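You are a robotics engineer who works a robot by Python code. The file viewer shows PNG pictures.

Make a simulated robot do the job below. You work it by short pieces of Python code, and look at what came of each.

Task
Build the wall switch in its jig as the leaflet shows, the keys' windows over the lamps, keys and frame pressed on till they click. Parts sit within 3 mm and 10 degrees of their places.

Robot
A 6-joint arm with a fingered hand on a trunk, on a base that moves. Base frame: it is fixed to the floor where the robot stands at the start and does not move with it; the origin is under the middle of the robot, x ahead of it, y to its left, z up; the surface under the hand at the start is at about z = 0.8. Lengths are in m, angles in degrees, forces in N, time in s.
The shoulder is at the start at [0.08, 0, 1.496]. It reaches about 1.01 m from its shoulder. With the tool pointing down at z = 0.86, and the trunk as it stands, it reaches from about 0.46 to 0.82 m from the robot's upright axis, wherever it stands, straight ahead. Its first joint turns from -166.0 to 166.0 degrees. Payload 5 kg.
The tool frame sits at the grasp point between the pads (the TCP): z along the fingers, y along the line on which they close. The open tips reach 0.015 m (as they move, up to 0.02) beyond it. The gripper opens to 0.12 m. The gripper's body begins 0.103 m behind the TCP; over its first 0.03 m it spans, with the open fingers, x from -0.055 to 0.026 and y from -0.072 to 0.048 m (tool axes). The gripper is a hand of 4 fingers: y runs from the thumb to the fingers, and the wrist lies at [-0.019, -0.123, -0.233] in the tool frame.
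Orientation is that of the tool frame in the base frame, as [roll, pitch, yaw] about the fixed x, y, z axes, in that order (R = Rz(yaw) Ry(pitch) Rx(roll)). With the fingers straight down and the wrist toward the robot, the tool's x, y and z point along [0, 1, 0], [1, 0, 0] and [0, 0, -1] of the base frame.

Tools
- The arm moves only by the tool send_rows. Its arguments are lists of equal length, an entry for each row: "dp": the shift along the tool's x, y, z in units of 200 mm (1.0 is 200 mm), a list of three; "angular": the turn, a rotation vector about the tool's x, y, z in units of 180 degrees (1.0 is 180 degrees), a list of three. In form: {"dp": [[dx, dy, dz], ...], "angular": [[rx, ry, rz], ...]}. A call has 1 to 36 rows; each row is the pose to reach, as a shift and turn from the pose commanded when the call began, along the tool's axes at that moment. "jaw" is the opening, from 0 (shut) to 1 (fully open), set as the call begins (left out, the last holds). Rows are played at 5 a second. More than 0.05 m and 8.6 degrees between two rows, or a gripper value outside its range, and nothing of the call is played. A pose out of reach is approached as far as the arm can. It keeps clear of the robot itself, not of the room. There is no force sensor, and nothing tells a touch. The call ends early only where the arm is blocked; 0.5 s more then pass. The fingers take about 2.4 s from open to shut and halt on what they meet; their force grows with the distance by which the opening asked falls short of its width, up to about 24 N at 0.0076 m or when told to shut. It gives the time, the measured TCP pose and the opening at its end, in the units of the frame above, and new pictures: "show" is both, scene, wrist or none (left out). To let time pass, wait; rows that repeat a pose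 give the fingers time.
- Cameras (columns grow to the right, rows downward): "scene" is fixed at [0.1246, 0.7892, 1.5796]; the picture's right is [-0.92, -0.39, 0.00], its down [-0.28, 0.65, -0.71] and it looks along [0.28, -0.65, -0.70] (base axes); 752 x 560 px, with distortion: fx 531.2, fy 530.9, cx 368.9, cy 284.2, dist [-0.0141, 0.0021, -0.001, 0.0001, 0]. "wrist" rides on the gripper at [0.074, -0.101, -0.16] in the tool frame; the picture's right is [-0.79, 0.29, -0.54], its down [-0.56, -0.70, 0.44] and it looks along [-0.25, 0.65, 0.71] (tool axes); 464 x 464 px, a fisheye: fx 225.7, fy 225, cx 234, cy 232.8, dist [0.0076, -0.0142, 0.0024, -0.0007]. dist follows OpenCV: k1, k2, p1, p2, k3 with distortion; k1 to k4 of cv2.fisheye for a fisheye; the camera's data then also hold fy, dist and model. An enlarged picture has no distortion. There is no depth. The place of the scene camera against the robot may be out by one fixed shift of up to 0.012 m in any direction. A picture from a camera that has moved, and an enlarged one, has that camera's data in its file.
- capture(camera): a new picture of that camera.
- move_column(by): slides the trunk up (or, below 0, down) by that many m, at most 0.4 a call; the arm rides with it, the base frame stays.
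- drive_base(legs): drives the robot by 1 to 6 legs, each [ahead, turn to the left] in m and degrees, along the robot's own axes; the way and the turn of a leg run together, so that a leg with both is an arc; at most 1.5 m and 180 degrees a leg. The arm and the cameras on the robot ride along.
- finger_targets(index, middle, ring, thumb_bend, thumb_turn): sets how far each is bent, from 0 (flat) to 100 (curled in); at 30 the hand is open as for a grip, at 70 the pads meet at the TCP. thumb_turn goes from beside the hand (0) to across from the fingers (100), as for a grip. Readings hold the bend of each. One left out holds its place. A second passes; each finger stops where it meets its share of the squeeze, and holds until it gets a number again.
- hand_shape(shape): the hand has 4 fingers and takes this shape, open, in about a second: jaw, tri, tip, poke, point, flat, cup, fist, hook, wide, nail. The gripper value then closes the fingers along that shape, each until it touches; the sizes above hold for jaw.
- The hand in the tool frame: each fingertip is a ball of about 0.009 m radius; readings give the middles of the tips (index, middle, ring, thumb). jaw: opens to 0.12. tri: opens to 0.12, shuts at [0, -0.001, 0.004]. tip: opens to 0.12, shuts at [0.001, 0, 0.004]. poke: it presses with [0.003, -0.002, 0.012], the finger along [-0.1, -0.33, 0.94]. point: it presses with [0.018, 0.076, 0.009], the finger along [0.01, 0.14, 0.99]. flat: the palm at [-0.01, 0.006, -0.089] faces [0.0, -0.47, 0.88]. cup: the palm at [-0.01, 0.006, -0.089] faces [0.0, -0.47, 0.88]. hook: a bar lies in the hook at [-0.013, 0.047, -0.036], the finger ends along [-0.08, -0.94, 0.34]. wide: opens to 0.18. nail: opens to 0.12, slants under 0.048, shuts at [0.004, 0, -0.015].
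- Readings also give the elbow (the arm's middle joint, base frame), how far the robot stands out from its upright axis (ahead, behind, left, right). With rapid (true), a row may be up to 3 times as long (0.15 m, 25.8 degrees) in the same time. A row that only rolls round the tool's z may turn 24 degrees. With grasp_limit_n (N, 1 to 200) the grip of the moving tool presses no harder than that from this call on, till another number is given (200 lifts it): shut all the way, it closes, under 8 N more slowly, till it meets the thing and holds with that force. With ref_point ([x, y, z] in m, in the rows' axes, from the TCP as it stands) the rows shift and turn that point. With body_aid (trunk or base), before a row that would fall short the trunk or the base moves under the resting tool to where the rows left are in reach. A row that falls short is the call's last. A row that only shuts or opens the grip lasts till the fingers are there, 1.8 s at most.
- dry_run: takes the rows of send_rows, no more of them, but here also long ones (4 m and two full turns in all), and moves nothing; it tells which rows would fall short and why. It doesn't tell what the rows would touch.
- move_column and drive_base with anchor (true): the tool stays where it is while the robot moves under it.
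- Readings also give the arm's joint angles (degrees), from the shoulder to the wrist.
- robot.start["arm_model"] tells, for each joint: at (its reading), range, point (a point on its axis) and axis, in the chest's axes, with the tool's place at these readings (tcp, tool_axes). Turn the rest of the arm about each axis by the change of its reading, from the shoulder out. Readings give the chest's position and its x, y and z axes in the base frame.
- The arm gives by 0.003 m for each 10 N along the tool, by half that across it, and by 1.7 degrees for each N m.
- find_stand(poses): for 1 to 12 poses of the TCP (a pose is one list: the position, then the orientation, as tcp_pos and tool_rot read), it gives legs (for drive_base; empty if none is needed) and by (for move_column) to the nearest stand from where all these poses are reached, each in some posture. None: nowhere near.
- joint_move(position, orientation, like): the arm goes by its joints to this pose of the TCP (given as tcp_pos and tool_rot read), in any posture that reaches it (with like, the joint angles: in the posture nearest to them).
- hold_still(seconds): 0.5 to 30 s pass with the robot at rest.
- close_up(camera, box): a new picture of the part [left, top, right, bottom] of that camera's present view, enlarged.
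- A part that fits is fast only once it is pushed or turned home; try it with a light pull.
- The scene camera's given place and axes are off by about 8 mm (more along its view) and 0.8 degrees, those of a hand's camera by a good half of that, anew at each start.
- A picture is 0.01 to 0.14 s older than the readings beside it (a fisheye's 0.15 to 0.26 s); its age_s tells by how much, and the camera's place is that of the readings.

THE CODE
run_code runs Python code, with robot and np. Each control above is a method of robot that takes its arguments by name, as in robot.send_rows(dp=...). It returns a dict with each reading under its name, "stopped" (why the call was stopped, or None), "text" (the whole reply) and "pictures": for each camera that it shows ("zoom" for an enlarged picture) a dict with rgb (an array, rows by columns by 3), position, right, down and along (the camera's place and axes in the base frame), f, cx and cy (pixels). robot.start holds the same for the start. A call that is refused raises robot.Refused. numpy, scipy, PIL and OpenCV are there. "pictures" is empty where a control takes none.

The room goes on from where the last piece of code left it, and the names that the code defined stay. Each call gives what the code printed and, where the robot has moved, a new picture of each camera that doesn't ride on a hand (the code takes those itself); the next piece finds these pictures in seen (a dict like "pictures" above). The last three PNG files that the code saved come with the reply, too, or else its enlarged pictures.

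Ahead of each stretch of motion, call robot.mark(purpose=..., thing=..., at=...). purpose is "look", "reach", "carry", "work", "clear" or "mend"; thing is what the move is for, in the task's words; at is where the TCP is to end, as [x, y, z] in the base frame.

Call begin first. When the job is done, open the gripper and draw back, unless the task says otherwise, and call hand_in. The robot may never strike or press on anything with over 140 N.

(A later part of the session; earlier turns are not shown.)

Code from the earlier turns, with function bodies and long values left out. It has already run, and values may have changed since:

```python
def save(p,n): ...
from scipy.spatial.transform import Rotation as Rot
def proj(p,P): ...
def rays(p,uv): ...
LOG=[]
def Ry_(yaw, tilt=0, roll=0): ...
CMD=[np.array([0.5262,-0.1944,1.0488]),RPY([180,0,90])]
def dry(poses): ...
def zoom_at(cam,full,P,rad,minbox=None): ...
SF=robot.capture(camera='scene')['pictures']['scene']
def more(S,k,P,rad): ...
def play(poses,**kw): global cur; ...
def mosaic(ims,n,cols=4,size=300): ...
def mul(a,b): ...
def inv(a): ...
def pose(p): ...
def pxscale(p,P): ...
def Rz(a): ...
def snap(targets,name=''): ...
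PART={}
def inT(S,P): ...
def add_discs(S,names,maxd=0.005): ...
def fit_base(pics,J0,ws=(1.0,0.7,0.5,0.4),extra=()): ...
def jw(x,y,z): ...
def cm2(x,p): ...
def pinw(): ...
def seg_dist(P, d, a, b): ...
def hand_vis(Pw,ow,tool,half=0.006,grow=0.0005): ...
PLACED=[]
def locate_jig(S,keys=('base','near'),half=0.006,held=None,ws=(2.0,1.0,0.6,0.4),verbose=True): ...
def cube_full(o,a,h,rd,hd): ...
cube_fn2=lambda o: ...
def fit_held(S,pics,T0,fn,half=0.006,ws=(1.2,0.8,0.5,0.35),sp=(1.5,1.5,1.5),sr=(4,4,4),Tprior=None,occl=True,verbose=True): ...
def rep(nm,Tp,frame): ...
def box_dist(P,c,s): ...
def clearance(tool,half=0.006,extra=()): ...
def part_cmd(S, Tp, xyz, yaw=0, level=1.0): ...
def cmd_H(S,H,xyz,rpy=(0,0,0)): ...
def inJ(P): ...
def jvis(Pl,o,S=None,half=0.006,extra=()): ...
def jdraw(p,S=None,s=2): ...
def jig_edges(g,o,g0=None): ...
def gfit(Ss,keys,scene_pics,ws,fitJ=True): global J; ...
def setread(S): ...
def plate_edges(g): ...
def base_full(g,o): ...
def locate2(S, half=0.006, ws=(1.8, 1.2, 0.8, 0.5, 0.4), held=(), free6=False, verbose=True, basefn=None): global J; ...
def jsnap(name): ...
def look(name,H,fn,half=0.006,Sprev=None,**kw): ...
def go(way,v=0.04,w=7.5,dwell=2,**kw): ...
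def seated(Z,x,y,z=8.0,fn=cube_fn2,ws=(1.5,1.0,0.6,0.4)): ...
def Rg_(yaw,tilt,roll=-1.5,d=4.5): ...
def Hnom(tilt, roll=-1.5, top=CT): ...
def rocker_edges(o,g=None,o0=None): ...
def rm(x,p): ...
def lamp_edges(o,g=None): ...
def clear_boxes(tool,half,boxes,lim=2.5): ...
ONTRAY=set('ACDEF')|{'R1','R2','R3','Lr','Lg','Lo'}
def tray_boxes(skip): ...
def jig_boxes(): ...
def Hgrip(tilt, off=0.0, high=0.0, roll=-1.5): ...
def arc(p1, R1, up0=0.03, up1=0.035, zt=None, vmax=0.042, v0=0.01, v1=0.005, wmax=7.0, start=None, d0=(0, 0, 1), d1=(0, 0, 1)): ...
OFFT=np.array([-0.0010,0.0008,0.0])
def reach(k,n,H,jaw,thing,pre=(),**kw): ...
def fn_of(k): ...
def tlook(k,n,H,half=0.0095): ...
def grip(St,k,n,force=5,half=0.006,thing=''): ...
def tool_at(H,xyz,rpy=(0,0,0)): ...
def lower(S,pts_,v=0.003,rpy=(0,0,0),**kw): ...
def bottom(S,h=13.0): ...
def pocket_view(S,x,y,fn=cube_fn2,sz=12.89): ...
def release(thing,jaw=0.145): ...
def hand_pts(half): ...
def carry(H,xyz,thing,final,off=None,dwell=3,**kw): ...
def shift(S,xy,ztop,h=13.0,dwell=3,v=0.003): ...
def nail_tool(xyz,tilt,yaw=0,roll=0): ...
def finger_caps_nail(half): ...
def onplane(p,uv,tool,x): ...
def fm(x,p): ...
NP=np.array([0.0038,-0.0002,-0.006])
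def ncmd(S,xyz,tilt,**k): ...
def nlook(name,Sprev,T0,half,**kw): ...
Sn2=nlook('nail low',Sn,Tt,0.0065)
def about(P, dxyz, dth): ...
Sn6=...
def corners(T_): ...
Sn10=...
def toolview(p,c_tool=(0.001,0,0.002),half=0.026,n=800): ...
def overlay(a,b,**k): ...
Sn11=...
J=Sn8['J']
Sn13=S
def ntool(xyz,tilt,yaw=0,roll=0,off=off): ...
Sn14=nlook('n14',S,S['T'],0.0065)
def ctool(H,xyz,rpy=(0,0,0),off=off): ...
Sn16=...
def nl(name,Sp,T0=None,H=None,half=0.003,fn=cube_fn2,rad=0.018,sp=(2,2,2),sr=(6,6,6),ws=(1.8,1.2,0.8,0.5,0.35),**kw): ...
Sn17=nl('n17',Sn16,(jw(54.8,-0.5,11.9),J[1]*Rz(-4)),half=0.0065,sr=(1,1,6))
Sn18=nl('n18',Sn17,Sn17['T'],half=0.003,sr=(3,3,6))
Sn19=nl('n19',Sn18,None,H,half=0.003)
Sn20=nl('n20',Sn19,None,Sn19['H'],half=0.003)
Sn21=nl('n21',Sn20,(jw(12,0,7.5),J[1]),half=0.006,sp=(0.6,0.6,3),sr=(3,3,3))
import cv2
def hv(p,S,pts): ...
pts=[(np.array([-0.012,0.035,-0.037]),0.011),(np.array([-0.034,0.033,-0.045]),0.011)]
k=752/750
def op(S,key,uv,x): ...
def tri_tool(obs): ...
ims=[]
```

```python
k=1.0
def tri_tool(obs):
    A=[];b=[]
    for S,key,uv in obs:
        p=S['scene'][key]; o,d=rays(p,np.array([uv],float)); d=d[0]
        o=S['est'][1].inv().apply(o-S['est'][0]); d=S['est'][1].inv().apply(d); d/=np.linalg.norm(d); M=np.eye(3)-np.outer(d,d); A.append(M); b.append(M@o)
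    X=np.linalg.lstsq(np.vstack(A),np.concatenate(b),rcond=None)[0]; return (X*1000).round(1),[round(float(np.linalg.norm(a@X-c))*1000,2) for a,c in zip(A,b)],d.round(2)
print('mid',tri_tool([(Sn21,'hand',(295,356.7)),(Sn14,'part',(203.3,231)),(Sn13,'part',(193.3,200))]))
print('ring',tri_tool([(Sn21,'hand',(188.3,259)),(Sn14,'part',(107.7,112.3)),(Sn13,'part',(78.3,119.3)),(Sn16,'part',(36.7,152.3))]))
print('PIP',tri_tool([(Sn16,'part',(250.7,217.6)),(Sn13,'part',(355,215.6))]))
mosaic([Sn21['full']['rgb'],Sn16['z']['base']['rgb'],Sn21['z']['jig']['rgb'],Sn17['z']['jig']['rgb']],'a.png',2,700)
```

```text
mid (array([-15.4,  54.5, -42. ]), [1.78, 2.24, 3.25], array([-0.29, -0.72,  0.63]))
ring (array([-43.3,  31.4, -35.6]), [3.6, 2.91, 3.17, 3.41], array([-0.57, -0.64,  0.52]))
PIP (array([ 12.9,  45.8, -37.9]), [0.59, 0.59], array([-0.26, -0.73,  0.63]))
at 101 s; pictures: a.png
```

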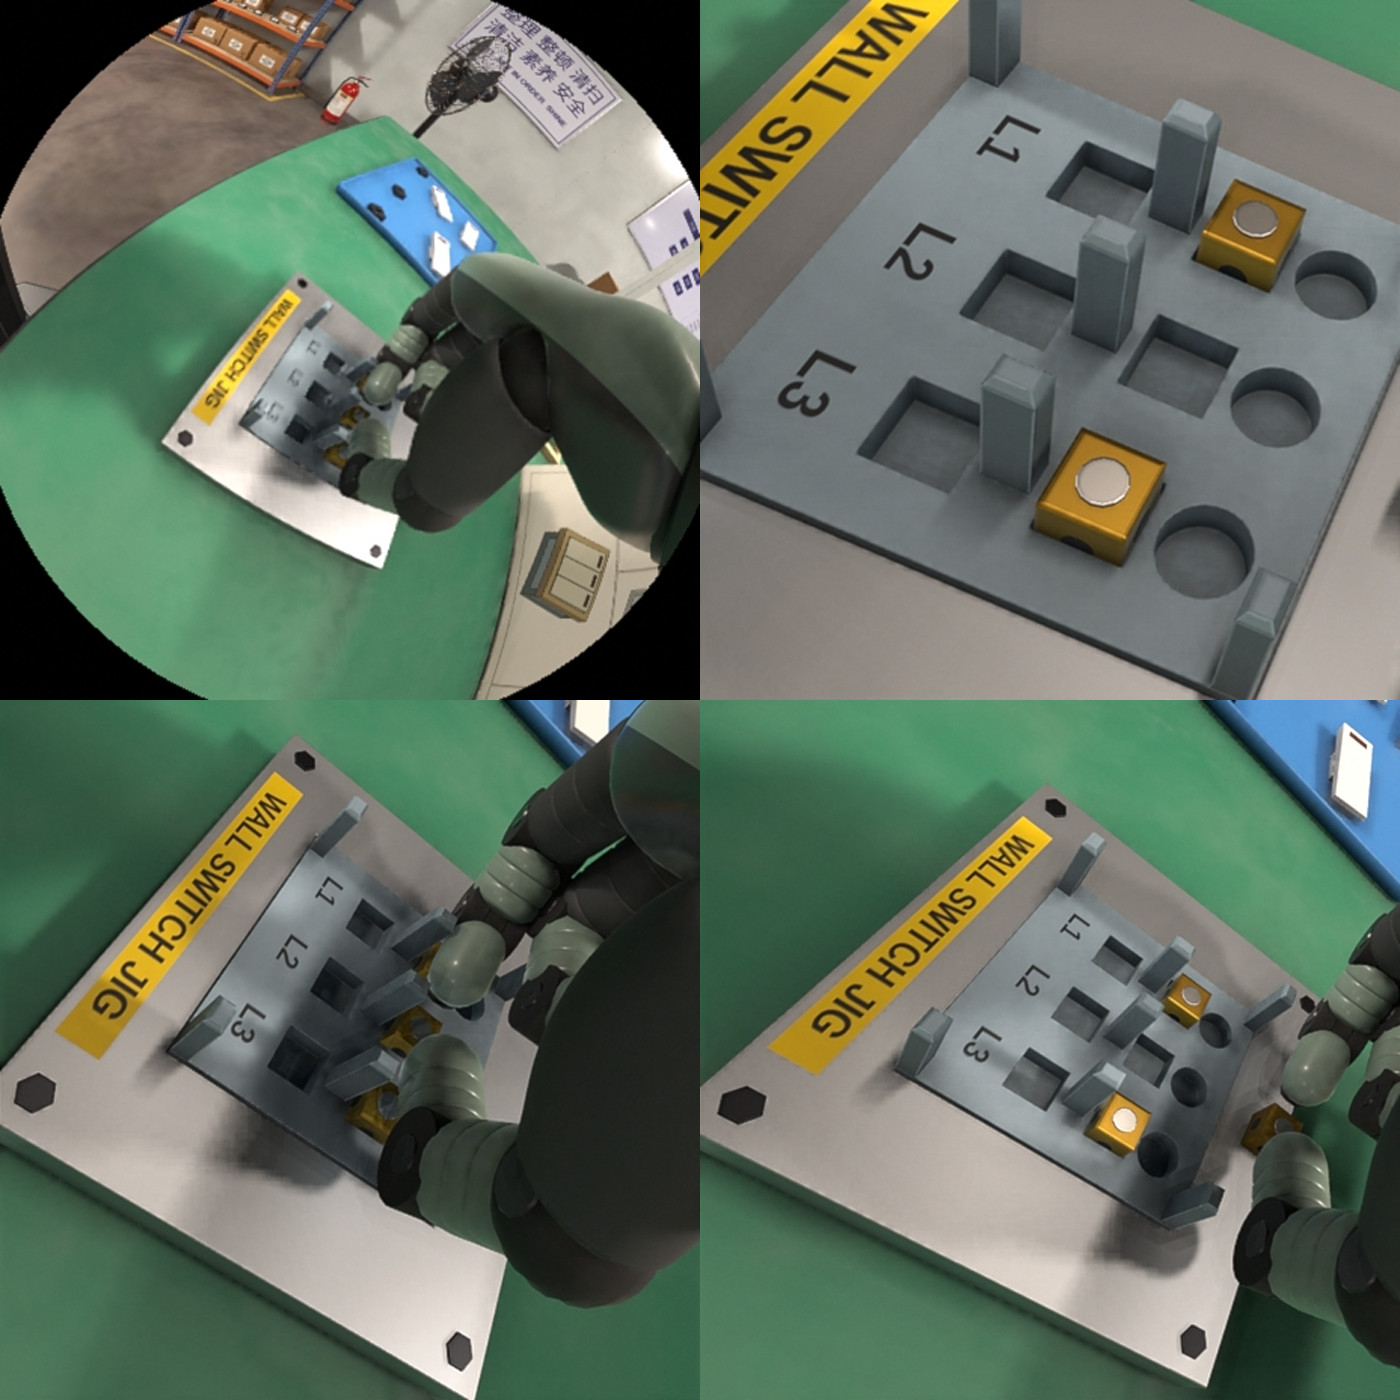

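```python
def hand_pts_nail(half):
    # half: half the width between the nails (0.006 on a terminal)
    i=np.array([0.0046,0.0052+half,-0.0148]); t=np.array([0.0031,-0.0078-half,-0.0172]); s=np.linspace(0,1,12)[:,None]; O=[]
    D=i+[-0.0005,0.0185,-0.002]; Pp=np.array([0.0035,0.041+half,-0.039]); I=t+[0,-0.025,-0.007]; M=t+[0.002,-0.036,-0.045]
    O+=[(i+s*(D-i),0.0087,'idx'),(D+s*(Pp-D),0.0095,'idx2'),(Pp+s*[0.004,-0.008,-0.045],0.012,'idx3'),(t+s*(I-t),0.0100,'thb'),(I+s*(M-I),0.0108,'thb2'),(M[None],0.016,'tmcp')]
    a=np.linspace(0,2*np.pi,17)[:,None]; u,v=np.meshgrid(np.linspace(-1,1,7),np.linspace(0,1,6)); u=u.ravel()[:,None];v=v.ravel()[:,None]
    O+=[(i+[0,-0.0055,0.0095]+u*[0.0057,0,0]+v*[0,0.011,-0.0005],0.0008,'inail'),(t+[0,0.0062,0.0112]+u*[0.006,0,0]+v*[0,-0.0115,-0.0015],0.0008,'tnail')]
    for c,hw,r,nm in((D,0.0095,0.0085,'idisc'),(I,0.0118,0.0102,'tdisc'),(Pp,0.0113,0.010,'pdisc'),(np.array([-0.016,0.033,-0.037]),0.0113,0.0105,'mid'),(np.array([-0.039,0.031,-0.044]),0.0105,0.010,'ring')):
        O.append((np.concatenate([c+[hw*q,0,0]+r*(np.cos(a)*[0,1,0]+np.sin(a)*[0,0,1]) for q in(-1,-0.5,0,0.5,1)]),0.0003,nm))
    O.append((np.array([-0.014,0.033,-0.037])+s*[0,-0.025,-0.008],0.0095,'mid2'))
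    return O
hand_pts_tip=hand_pts; hand_pts=hand_pts_nail
def Hn(tilt,u,w,yaw=3.2,roll=0.0,y=0.65):
    R=Rz(yaw)*Ry_(180,tilt,roll); tool=(np.array([u,y,w])/1000-R.apply(NP),R); return inv(tool)
for nm,S in (('14',Sn14),('20',Sn20),('21',Sn21),('6',Sn6),('2',Sn2),('10',Sn10),('11',Sn11)):
    B=jig_boxes(); B.pop('placed2'); half=(S['tips'][0][1]-S['tips'][3][1]-0.013)/2
    print(nm,clear_boxes(S['est'],half,B,1.5))
print()
for tilt,u in((-6,-3),(-10,-2.5),(-10,-2),(-14,-2),(-14,-1),(-18,-1)):
    H=Hn(tilt,u,-2.5)
    for y in(0,24,-24):
        B=jig_boxes()
        if y: B['nb']=(J,(-0.012,0,0.0077),(0.012,0.012,0.007))
        print(tilt,u,y,clear_boxes(tool_at(H,(-12,y,11.8)),0.006,B,2),clear_boxes(tool_at(H,(-12,y,11.8)),0.0095,B,1))
```

```text
14 {'post0': (-0.1, 'idisc'), 'post2': (0.1, 'thb'), 'placed1': (0.6, 'inail')}
20 {'post0': (-0.3, 'idisc'), 'placed1': (-0.0, 'inail')}
21 {'post0': (-0.5, 'idisc'), 'placed1': (-0.3, 'inail'), 'placed0': (1.4, 'tnail')}
6 {'placed1': (-0.8, 'inail'), 'placed0': (0.8, 'tnail'), 'post0': (1.4, 'idisc')}
2 {'post0': (-0.2, 'idisc'), 'post2': (-0.4, 'thb'), 'placed1': (-0.5, 'inail'), 'placed0': (1.2, 'tnail')}
10 {'post0': (1.0, 'idisc'), 'post4': (0.6, 'tdisc')}
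11 {'post0': (-0.1, 'idisc'), 'post4': (0.2, 'tdisc')}

-6 -3 0 {'post2': (1.1, 'thb')} {'post2': (0.9, 'thb')}
-6 -3 24 {'post1': (1.1, 'thb'), 'nb': (1.9, 'tnail'), 'post2': (0.7, 'tdisc')} {'post1': (0.9, 'thb'), 'post2': (-1.8, 'tdisc')}
-6 -3 -24 {'nb': (0.6, 'inail')} {'nb': (0.4, 'inail')}
-10 -2.5 0 {'post2': (1.5, 'thb')} {}
-10 -2.5 24 {'post1': (1.5, 'thb'), 'nb': (1.5, 'tnail'), 'post2': (0.6, 'tdisc')} {'post2': (-1.0, 'tdisc')}
-10 -2.5 -24 {'nb': (0.3, 'inail')} {'nb': (0.0, 'inail')}
-10 -2 0 {'post2': (1.0, 'thb')} {'post2': (0.9, 'thb')}
-10 -2 24 {'post1': (1.0, 'thb'), 'nb': (1.4, 'tnail'), 'post2': (0.6, 'tdisc')} {'post1': (0.9, 'thb'), 'nb': (0.9, 'tnail'), 'post2': (-1.0, 'tdisc')}
-10 -2 -24 {'nb': (0.3, 'inail')} {'nb': (0.0, 'inail')}
-14 -2 0 {'post2': (2.0, 'thb')} {}
-14 -2 24 {'post1': (2.0, 'thb'), 'nb': (1.0, 'tnail'), 'post2': (0.6, 'tdisc')} {'nb': (0.6, 'tnail'), 'post2': (-0.3, 'tdisc')}
-14 -2 -24 {'nb': (0.2, 'inail')} {'nb': (-0.1, 'inail')}
-14 -1 0 {'post2': (1.0, 'thb')} {'post2': (0.8, 'thb')}
-14 -1 24 {'post1': (1.0, 'thb'), 'nb': (1.0, 'tnail'), 'post2': (0.6, 'tdisc')} {'post1': (0.8, 'thb'), 'nb': (0.5, 'tnail'), 'post2': (-0.3, 'tdisc')}
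-14 -1 -24 {'nb': (0.1, 'inail')} {'nb': (-0.4, 'inail')}
-18 -1 0 {'post2': (1.9, 'thb')} {}
-18 -1 24 {'post1': (1.9, 'thb'), 'nb': (0.6, 'tnail'), 'post2': (0.7, 'tdisc')} {'nb': (0.2, 'tnail'), 'post2': (0.3, 'tdisc')}
-18 -1 -24 {'nb': (-0.0, 'inail')} {'nb': (-0.5, 'inail')}
at 101 s; pictures: none, as the robot has not moved
```

```python
Hc=Hn(-16,-2,-2.5)
print(ONTRAY,OFFT)
def head(R): y=R.apply([0,1,0]); return round(float(np.degrees(np.arctan2(y[1],y[0]))+90)%360,1)
for k in 'ADF':
    for n in (0,-90,90):
        Tp=(PART[k][0],PART[k][1]*Rz(n)); tool=mul(Tp,inv(Hc))
        print(k,n,head(tool[1]),clear_boxes(tool,0.0105,tray_boxes(k),4),dry([(tool[0]+[0,0,0.05],tool[1]),tool]).split('\n')[0][:150])
for y in (0,24,-24):
    print(y,dry([tool_at(Hc,(-12,y,40)),tool_at(Hc,(-12,y,12))]).split('\n')[0])
```

```text
{'R2', 'A', 'R1', 'D', 'R3', 'Lg', 'Lr', 'Lo', 'F'} [-0.001   0.0008  0.    ]
A 0 156.1 {} would fall short: row 2 (row 2: the arm is stretched; short by 0.005 m and 0.0 degrees; the last pose is in reach with the trunk moved by -0.15 m; wit
A -90 66.1 {} every row is in reach
A 90 246.1 {} would fall short: row 1, 2 (row 1: joint 6 at its end (1 is at the shoulder); short by 0.16 m and 21.0 degrees; the last pose is in reach with the tru
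D 0 190.6 {} every row is in reach
D -90 100.6 {'Lg': (-7.0, 'thb'), 'R2': (2.3, 'idisc')} every row is in reach
D 90 280.6 {'Lg': (-10.2, 'idx2')} would fall short: row 1, 2 (row 1: joint 5 at its end (1 is at the shoulder); short by 0.315 m and 68.0 degrees; the last pose is in reach with the tr
F 0 189.6 {'rimy+': (1.9, 'inail')} every row is in reach
F -90 99.6 {} every row is in reach
F 90 279.6 {'R1': (3.4, 'tnail')} would fall short: row 1, 2 (row 1: joint 5 at its end (1 is at the shoulder); short by 0.186 m and 62.0 degrees; the last pose is in reach with the tr
0 every row is in reach
24 every row is in reach
-24 every row is in reach
at 101 s; pictures: scene
```

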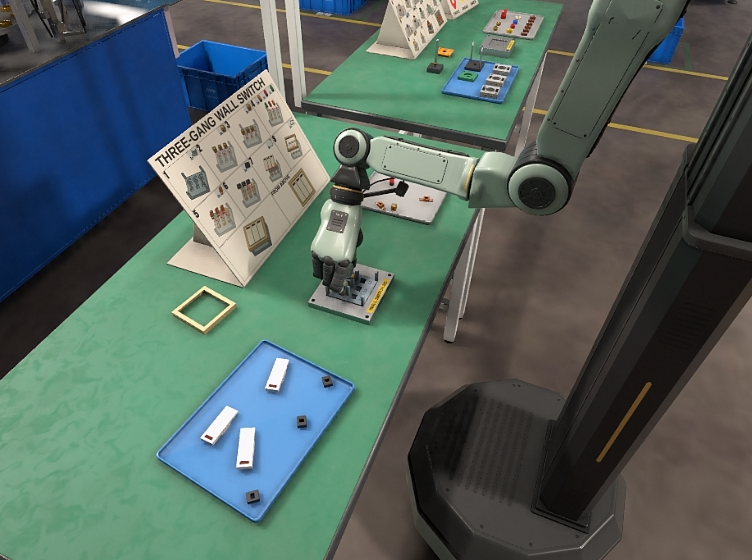

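```python
r=reach('F',0,Hc,0.11,'fourth brass terminal',up0=0.025,up1=0.025,v0=0.008,d0=(0.06,0,1))
St=tlook('F',0,Hc,half=0.0095)
Zc=zoom_at('scene',SF,jw(0,0,8),0.045); im=seated(Zc,12,0,7.5); save(Zc,'b.png')
```

```text
17 rows
t 104.2 tcp [ 0.463  -0.189   0.8114] rot [-180.0, 16.0, -170.5] err mm [ 0.1 -0.9  1.5] deg [-0.    0.   -0.14] gap 0.0127 tips [[0.0039, 0.017, -0.0146], [0.0031, -0.016, -0.0168]] stopped None
  fit n [86, 115, 52, 107, 138, 38] med mm 0.086 inl 0.79
  est [ 0.462  -0.1888  0.8105] vs cmd [-0.94 -0.67  0.59] [ 0.23 -0.17 -0.2 ] vs est0 [-0.16 -0.54 -0.75]
to go mm [-0.06  1.47 -0.59] deg [-0.23  0.17  0.2 ]
seated [12.19  0.1   7.07] [-0.3  0.2 -0.6]
at 104 s; pictures: scene, a.png, b.png
```

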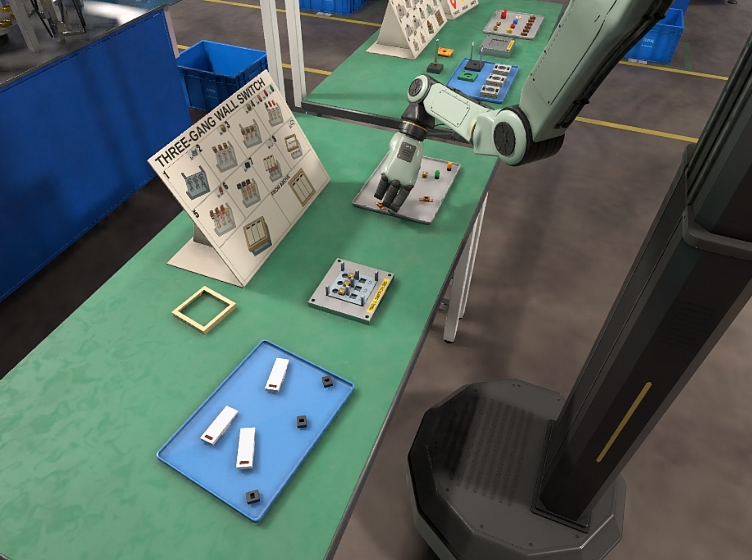

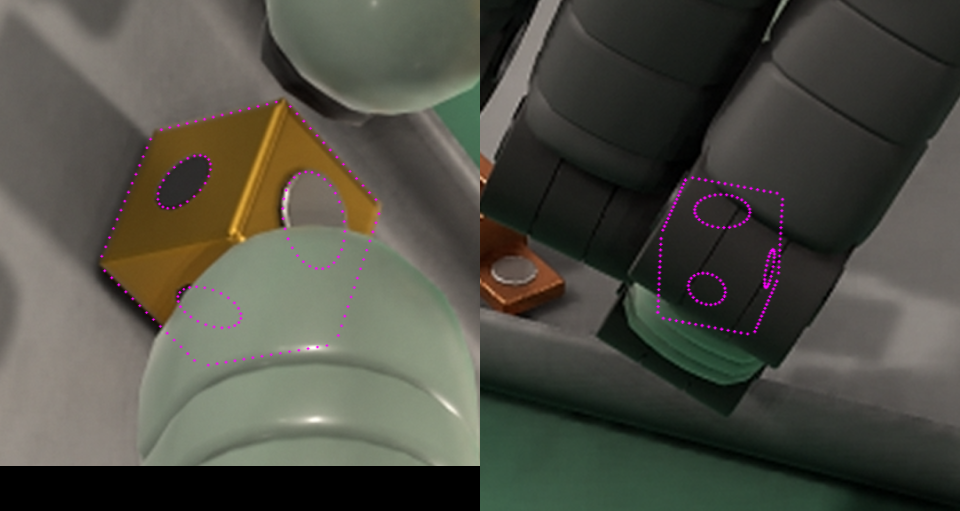

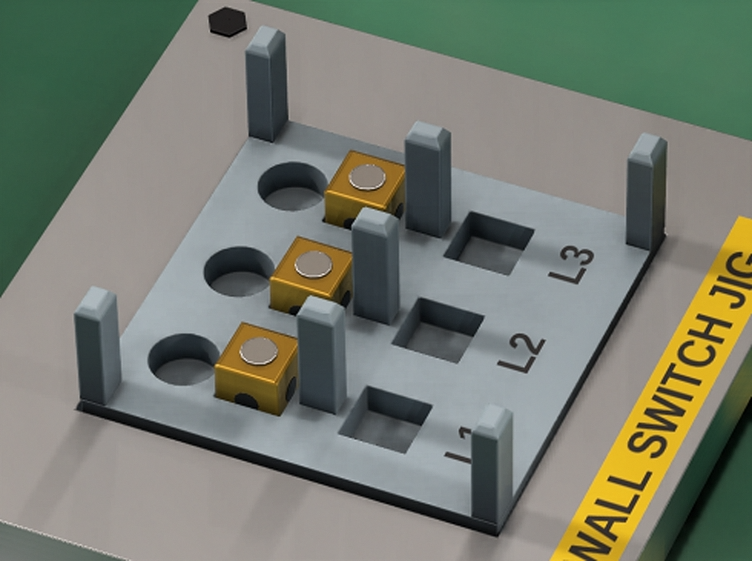

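```python
Sg=grip(St,'F',0,force=6,half=0.003); rep('wanted',Hc,(np.zeros(3),Rot.identity()))
```

```text
t 104.9 tcp [ 0.4622 -0.1881  0.8107] rot [-179.9, 16.1, -170.6] err mm [-0.7 -1.4  1.4] deg [-0.08 -0.11 -0.27] gap 0.0046 tips [[0.0051, 0.0115, -0.0127], [0.0031, -0.0129, -0.0158]] stopped None
  fit n [99, 46, 111, 136, 35] med mm 0.09 inl 0.83
  est [ 0.4621 -0.1882  0.8102] vs cmd [-0.78 -1.54  0.93] [ 0.02 -0.18 -0.29] vs est0 [ 0.16 -0.88  0.34]
  fit n [57] med mm 0.023 inl 0.97
moved [ 1.1   1.16 -1.41] [-0.  -0.2  2.5]
in tool [ 0.58  1.02 -5.87] [ 179.9  -16.  -179.6]
wanted [ 1.23 -0.96 -7.86] [ 179.1  -16.  -176.7]
at 105 s; pictures: scene, a.png
```

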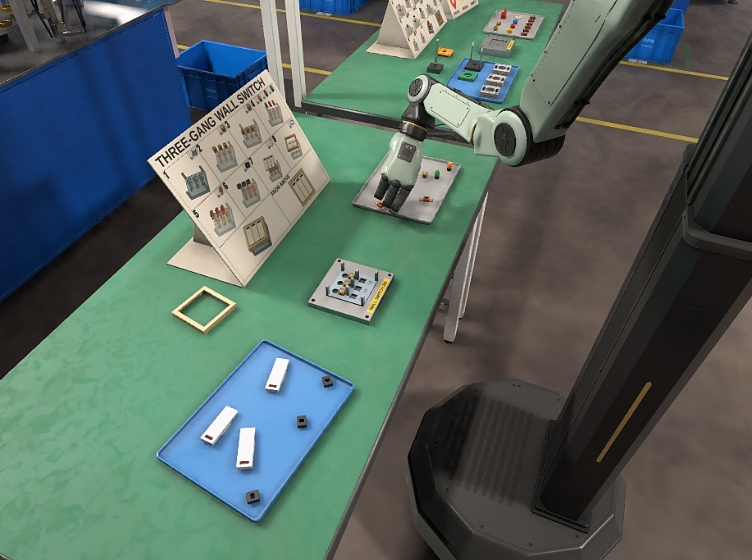

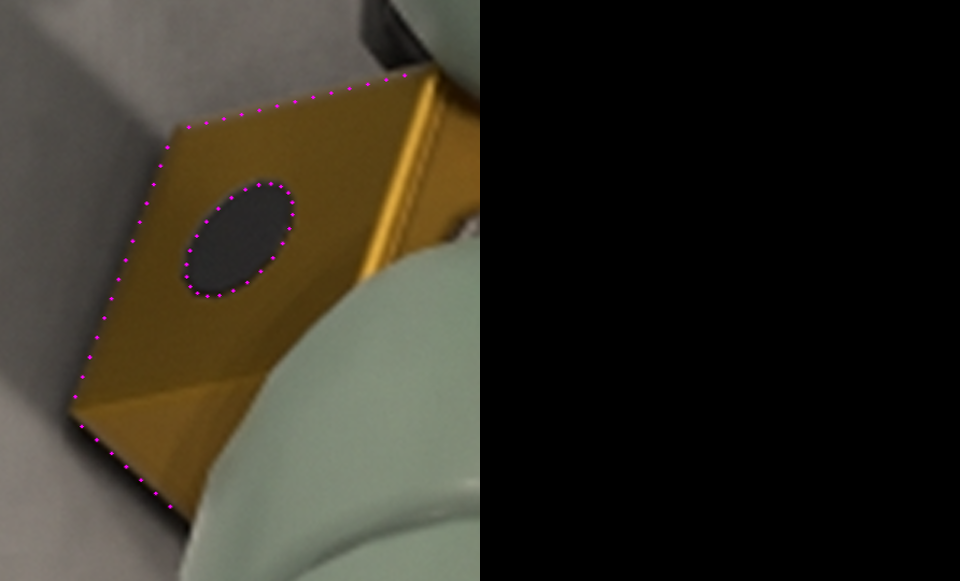

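```python
def fixH(S,k):
    # one camera only: slide along its ray back to the height at which the part stood
    Tp=mul(S['est'],S['H']); o=pose(S['z'][k])[0]; d=Tp[0]-o; P=o+d*(PART[k][0][2]-o[2])/d[2]; H=mul(inv(S['est']),(P,Tp[1])); rep('H',H,(np.zeros(3),Rot.identity())); return H
H=fixH(Sg,'F')
print(clear_boxes(tool_at(H,(-12,0,11.5)),0.006,jig_boxes(),3))
off=np.array([-0.0018,-0.0003,0.0006])
r=carry(H,(-12.4,0,17),'fourth brass terminal',(-12,0,11.5),off=off,up0=0.02,up1=0.025)
Sa=nl('near L2',Sn21,None,H,half=0.003); bottom(Sa)
```

```text
H [ 1.45 -0.15 -7.59] [ 179.9  -16.  -179.6]
{'post0': (2.3, 'idisc')}
18 rows
t 108.6 tcp [0.429  0.1007 0.8254] rot [-179.7, 16.2, -178.1] err mm [-0.5  1.7  0.4] deg [-0.19 -0.21  0.28] gap 0.0 tips [[0.0056, 0.0048, -0.0144], [0.0031, -0.0085, -0.0168]] stopped None
  fit n [48, 35, 185, 84, 72, 71] med mm 0.055 inl 0.94
  vs cmd [-1.81  0.38  0.46] [-0.01 -0.08  0.28] vs read [-1.58 -2.16  0.03] [0.14 0.09 0.01]
  base in jig [-0.24 -0.39 -0.  ] [-0. -0.  0.]
nails at [-14.19   0.55  14.62]
  fit n [24] med mm 0.046 inl 0.77
part [-26.63 -14.91  31.35] [12.5 51.8 14.4]
in tool [ 11.3  -15.54 -25.54] [-157.5  -67.1  157.5]
bottom [-36.99 -14.67  23.5 ]
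at 109 s; pictures: scene, a.png
```

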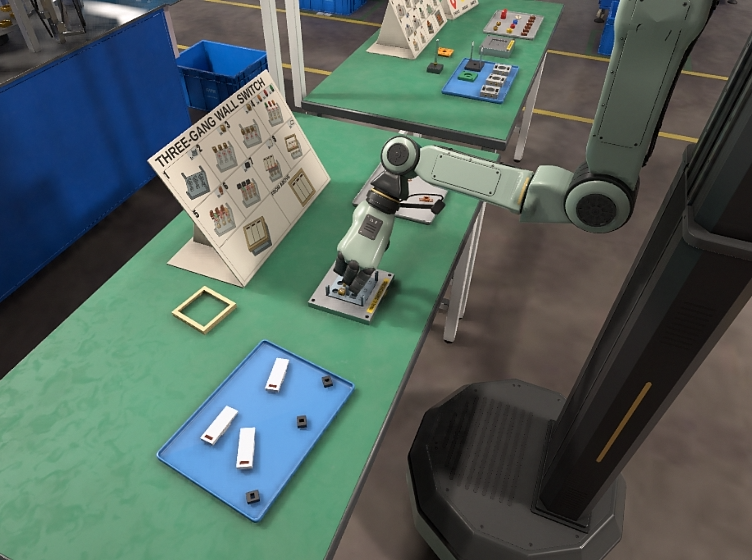

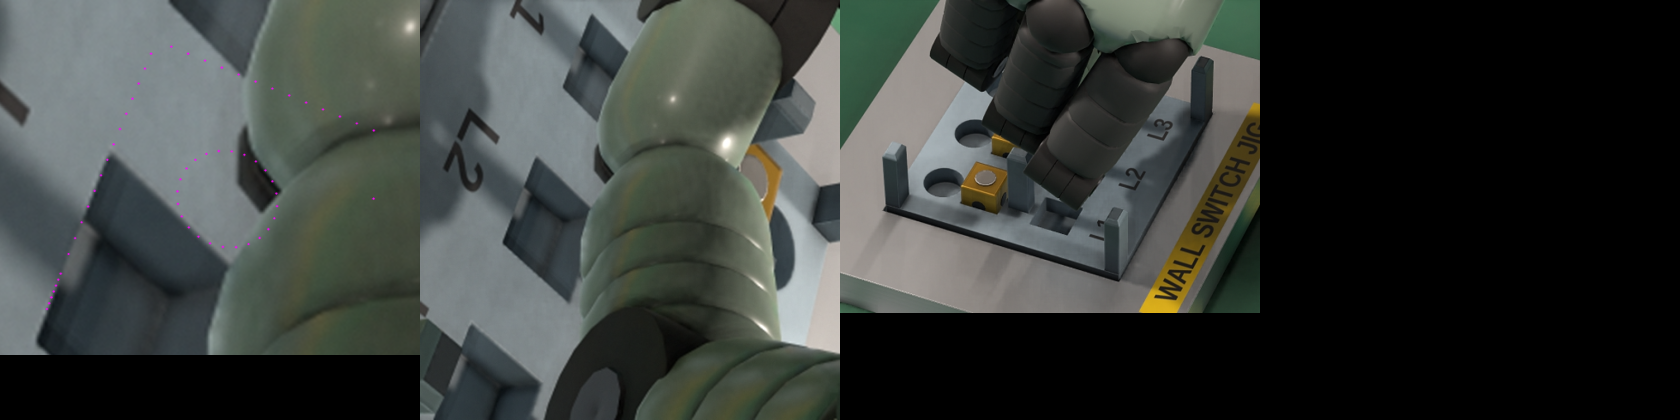

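```python
Z1=zoom_at('scene',SF,np.array([0.46,-0.2,0.81]),0.09); Z2=zoom_at('scene',SF,np.array([0.45,-0.05,0.81]),0.16)
Z3=more(Sa,'tray',np.array([0.459,-0.189,0.81]),0.08)
mosaic([Z1['rgb'],Z2['rgb'],Sa['full']['rgb']]+([Z3['rgb']] if Z3 else []),'a.png',2,750)
```

```text
Traceback (most recent call last):
  File "code111", line 2, in <module>
    Z3=more(Sa,'tray',np.array([0.459,-0.189,0.81]),0.08)
  File "code15", line 27, in more
    Z=zoom_at('wrist',S['full'],P,rad); Z['stop']=S['i']; S['z'][k]=Z; return Z
                                        ~^^^^^^^^
TypeError: 'NoneType' object does not support item assignment
at 109 s; pictures: 850_zoom.png, 851_zoom.png
```

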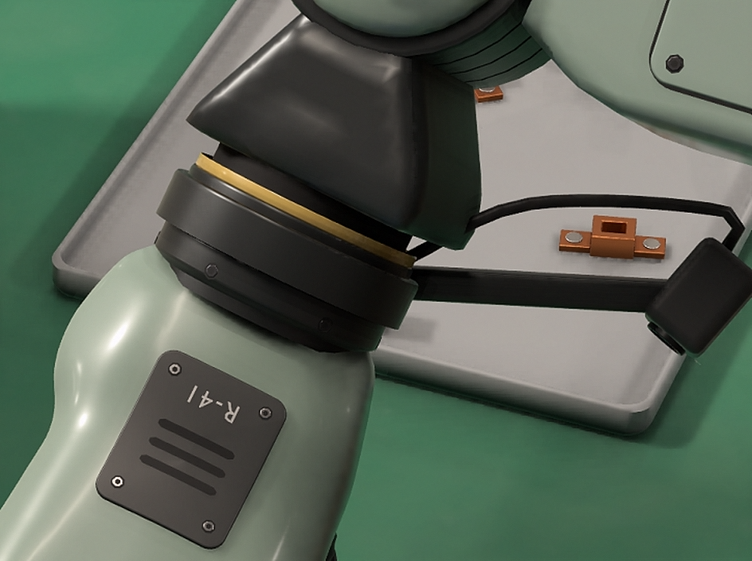

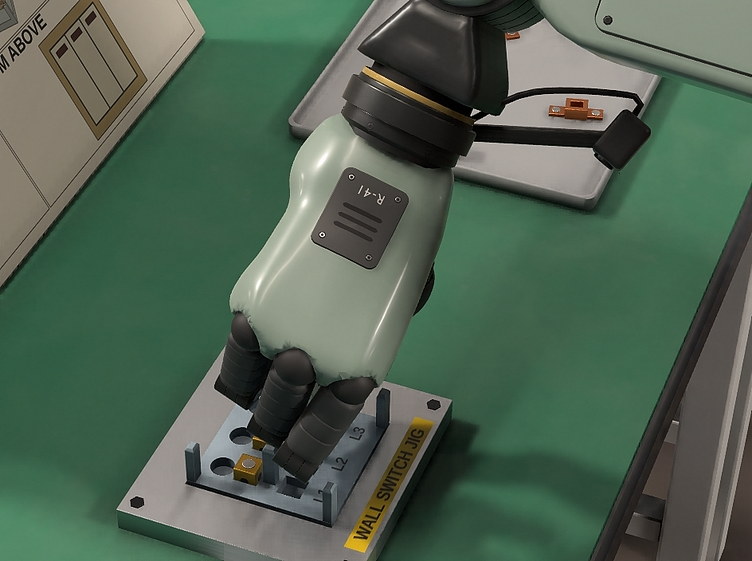

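```python
mosaic([Sg['z']['F']['rgb'],Sn18['z']['cube']['rgb'],St['z']['F']['rgb'],Sa['full']['rgb']],'a.png',2,750)
for l in LOG[-6:]: print(l['t'],l['bend'],l['fingertips'][0],l['fingertips'][3],l['finger_gap'])
```

```text
98.1 [74.0, 100.0, 100.0, 48.0, 100.0] [0.005, 0.0116, -0.0151] [0.0032, -0.014, -0.0173] 0.0061
99.4 [74.0, 100.0, 100.0, 48.0, 100.0] [0.005, 0.0116, -0.0151] [0.0032, -0.014, -0.0173] 0.0061
100.7 [73.0, 93.0, 95.0, 48.0, 100.0] [0.0039, 0.017, -0.0146] [0.0031, -0.016, -0.0168] 0.0124
104.2 [73.0, 93.0, 95.0, 48.0, 100.0] [0.0039, 0.017, -0.0146] [0.0031, -0.016, -0.0168] 0.0127
104.9 [74.0, 93.0, 95.0, 50.0, 100.0] [0.0051, 0.0115, -0.0127] [0.0031, -0.0129, -0.0158] 0.0046
108.6 [76.0, 100.0, 100.0, 53.0, 100.0] [0.0056, 0.0048, -0.0144] [0.0031, -0.0085, -0.0168] 0.0
at 109 s; pictures: a.png
```

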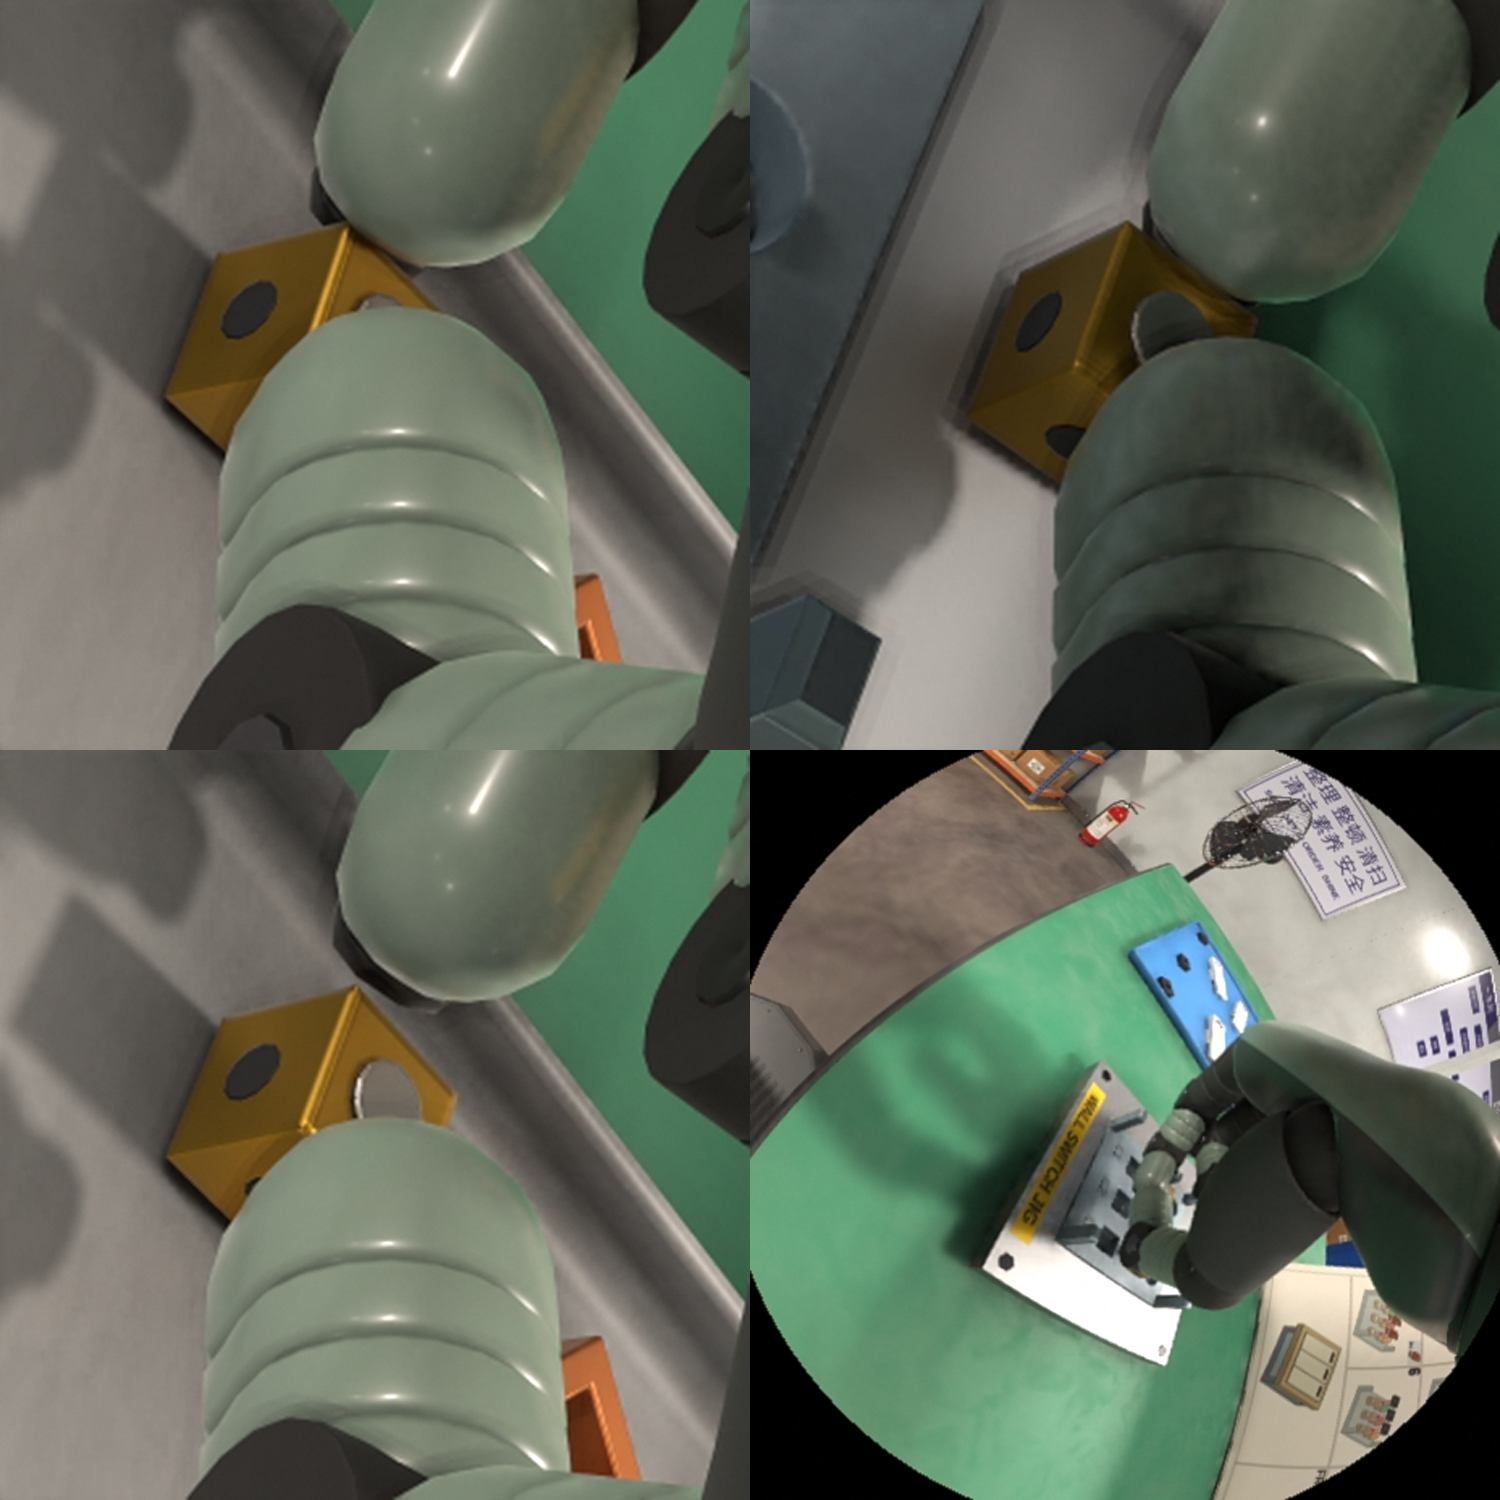

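```python
tool=mul(PART['F'],inv(Hn(-10,-2.5,-2))); p=tool[0]-OFFT+[0,0,0.045]
P=arc(p,tool[1],up0=0.025,up1=0.005,v0=0.008,v1=0.008); P+=[P[-1]]*2; print(len(P),dry(P).split('\n')[0])
robot.mark(purpose='mend',thing='fourth brass terminal',at=p.round(4).tolist())
r=play(P,jaw=0.11)
S=snap({'F':(PART['F'][0],0.06)},'find F'); setread(S); Sf=S
Z1=zoom_at('scene',SF,np.array([0.46,-0.19,0.81]),0.07)
mosaic([Z1['rgb'],S['z']['F']['rgb']],'a.png',2,750)
for l in LOG[-14:]: print(l['t'],l['bend'],l['fingertips'][0],l['fingertips'][3],l['finger_gap'])
```

```text
16 every row is in reach
t 111.9 tcp [ 0.4611 -0.1891  0.8557] rot [179.9, 9.8, -170.3] err mm [-0.8 -0.8  0.8] deg [0.06 0.21 0.08] gap 0.0123 tips [[0.0049, 0.0161, -0.0138], [0.0029, -0.0177, -0.0154]] stopped None
86.9 [73.0, 94.0, 96.0, 48.0, 100.0] [0.0051, 0.0175, -0.0145] [0.0032, -0.017, -0.0163] 0.0138
87.9 [73.0, 93.0, 95.0, 48.0, 100.0] [0.0051, 0.0175, -0.0145] [0.0032, -0.017, -0.0163] 0.0137
89.4 [75.0, 98.0, 100.0, 48.0, 100.0] [0.0047, 0.0103, -0.0149] [0.0027, -0.0137, -0.0172] 0.0045
91.0 [75.0, 100.0, 100.0, 48.0, 100.0] [0.0051, 0.0102, -0.014] [0.0027, -0.0137, -0.0172] 0.0039
92.7 [75.0, 100.0, 100.0, 48.0, 100.0] [0.0051, 0.0102, -0.014] [0.0027, -0.0137, -0.0172] 0.0039
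95.1 [73.0, 93.0, 95.0, 48.0, 100.0] [0.0041, 0.0159, -0.0147] [0.0033, -0.0167, -0.0169] 0.0125
96.0 [74.0, 94.0, 96.0, 48.0, 100.0] [0.005, 0.0116, -0.0151] [0.0032, -0.014, -0.0173] 0.0063
98.1 [74.0, 100.0, 100.0, 48.0, 100.0] [0.005, 0.0116, -0.0151] [0.0032, -0.014, -0.0173] 0.0061
99.4 [74.0, 100.0, 100.0, 48.0, 100.0] [0.005, 0.0116, -0.0151] [0.0032, -0.014, -0.0173] 0.0061
100.7 [73.0, 93.0, 95.0, 48.0, 100.0] [0.0039, 0.017, -0.0146] [0.0031, -0.016, -0.0168] 0.0124
104.2 [73.0, 93.0, 95.0, 48.0, 100.0] [0.0039, 0.017, -0.0146] [0.0031, -0.016, -0.0168] 0.0127
104.9 [74.0, 93.0, 95.0, 50.0, 100.0] [0.0051, 0.0115, -0.0127] [0.0031, -0.0129, -0.0158] 0.0046
108.6 [76.0, 100.0, 100.0, 53.0, 100.0] [0.0056, 0.0048, -0.0144] [0.0031, -0.0085, -0.0168] 0.0
111.9 [73.0, 93.0, 95.0, 48.0, 100.0] [0.0049, 0.0161, -0.0138] [0.0029, -0.0177, -0.0154] 0.0123
at 112 s; pictures: scene, a.png
```

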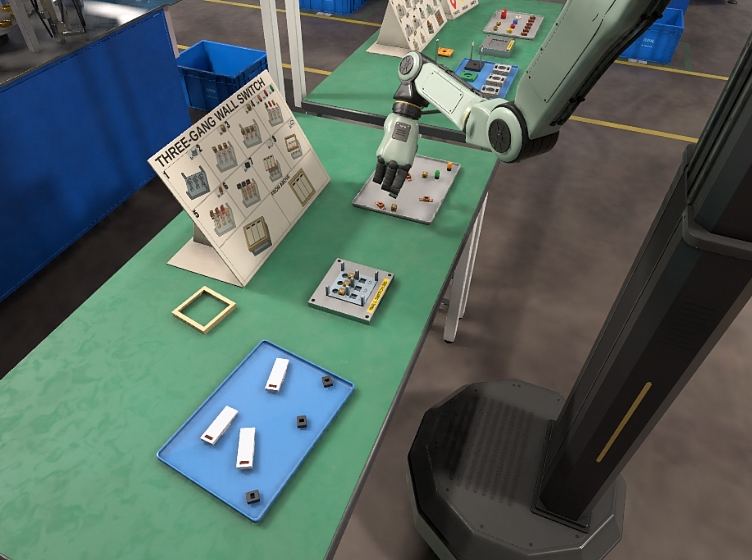

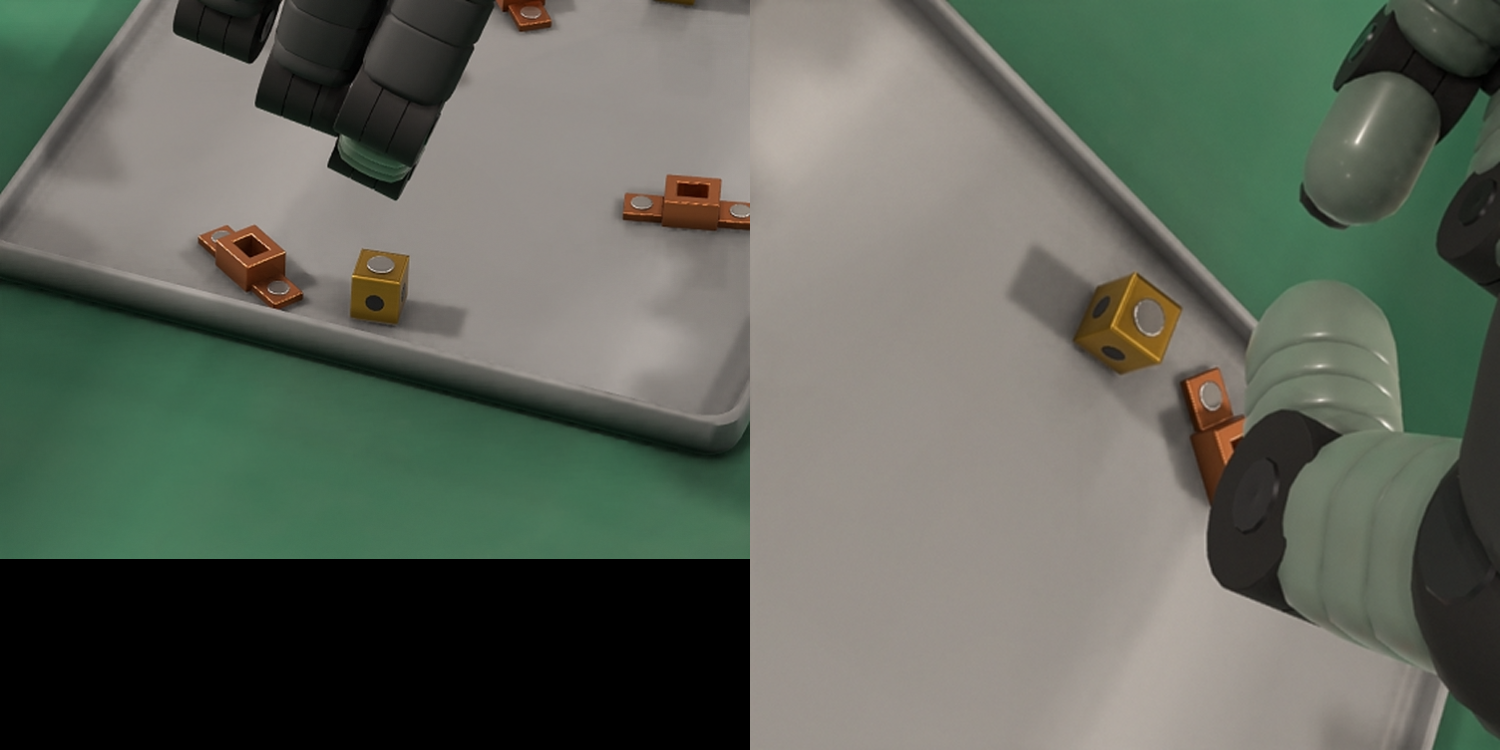

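```python
ims=[]
for S,k in((Sg,'F'),(Sn18,'cube'),(Sn19,'cube'),(Sn16,'cube'),(St,'F'),(Sa,'cube')):
    im=toolview(S['z'][k],(0.004,0,-0.008),0.016,600).copy()
    for g in range(0,600,50): cv2.line(im,(g,0),(g,8),(255,255,0),1); cv2.line(im,(0,g),(8,g),(255,255,0),1)
    for gx in range(100,600,100):
        for gy in range(100,600,100): cv2.circle(im,(gx,gy),2,(255,0,0),-1)
    ims.append(im)
mosaic(ims,'a.png',3,600)
```

```text
at 112 s; pictures: a.png
```

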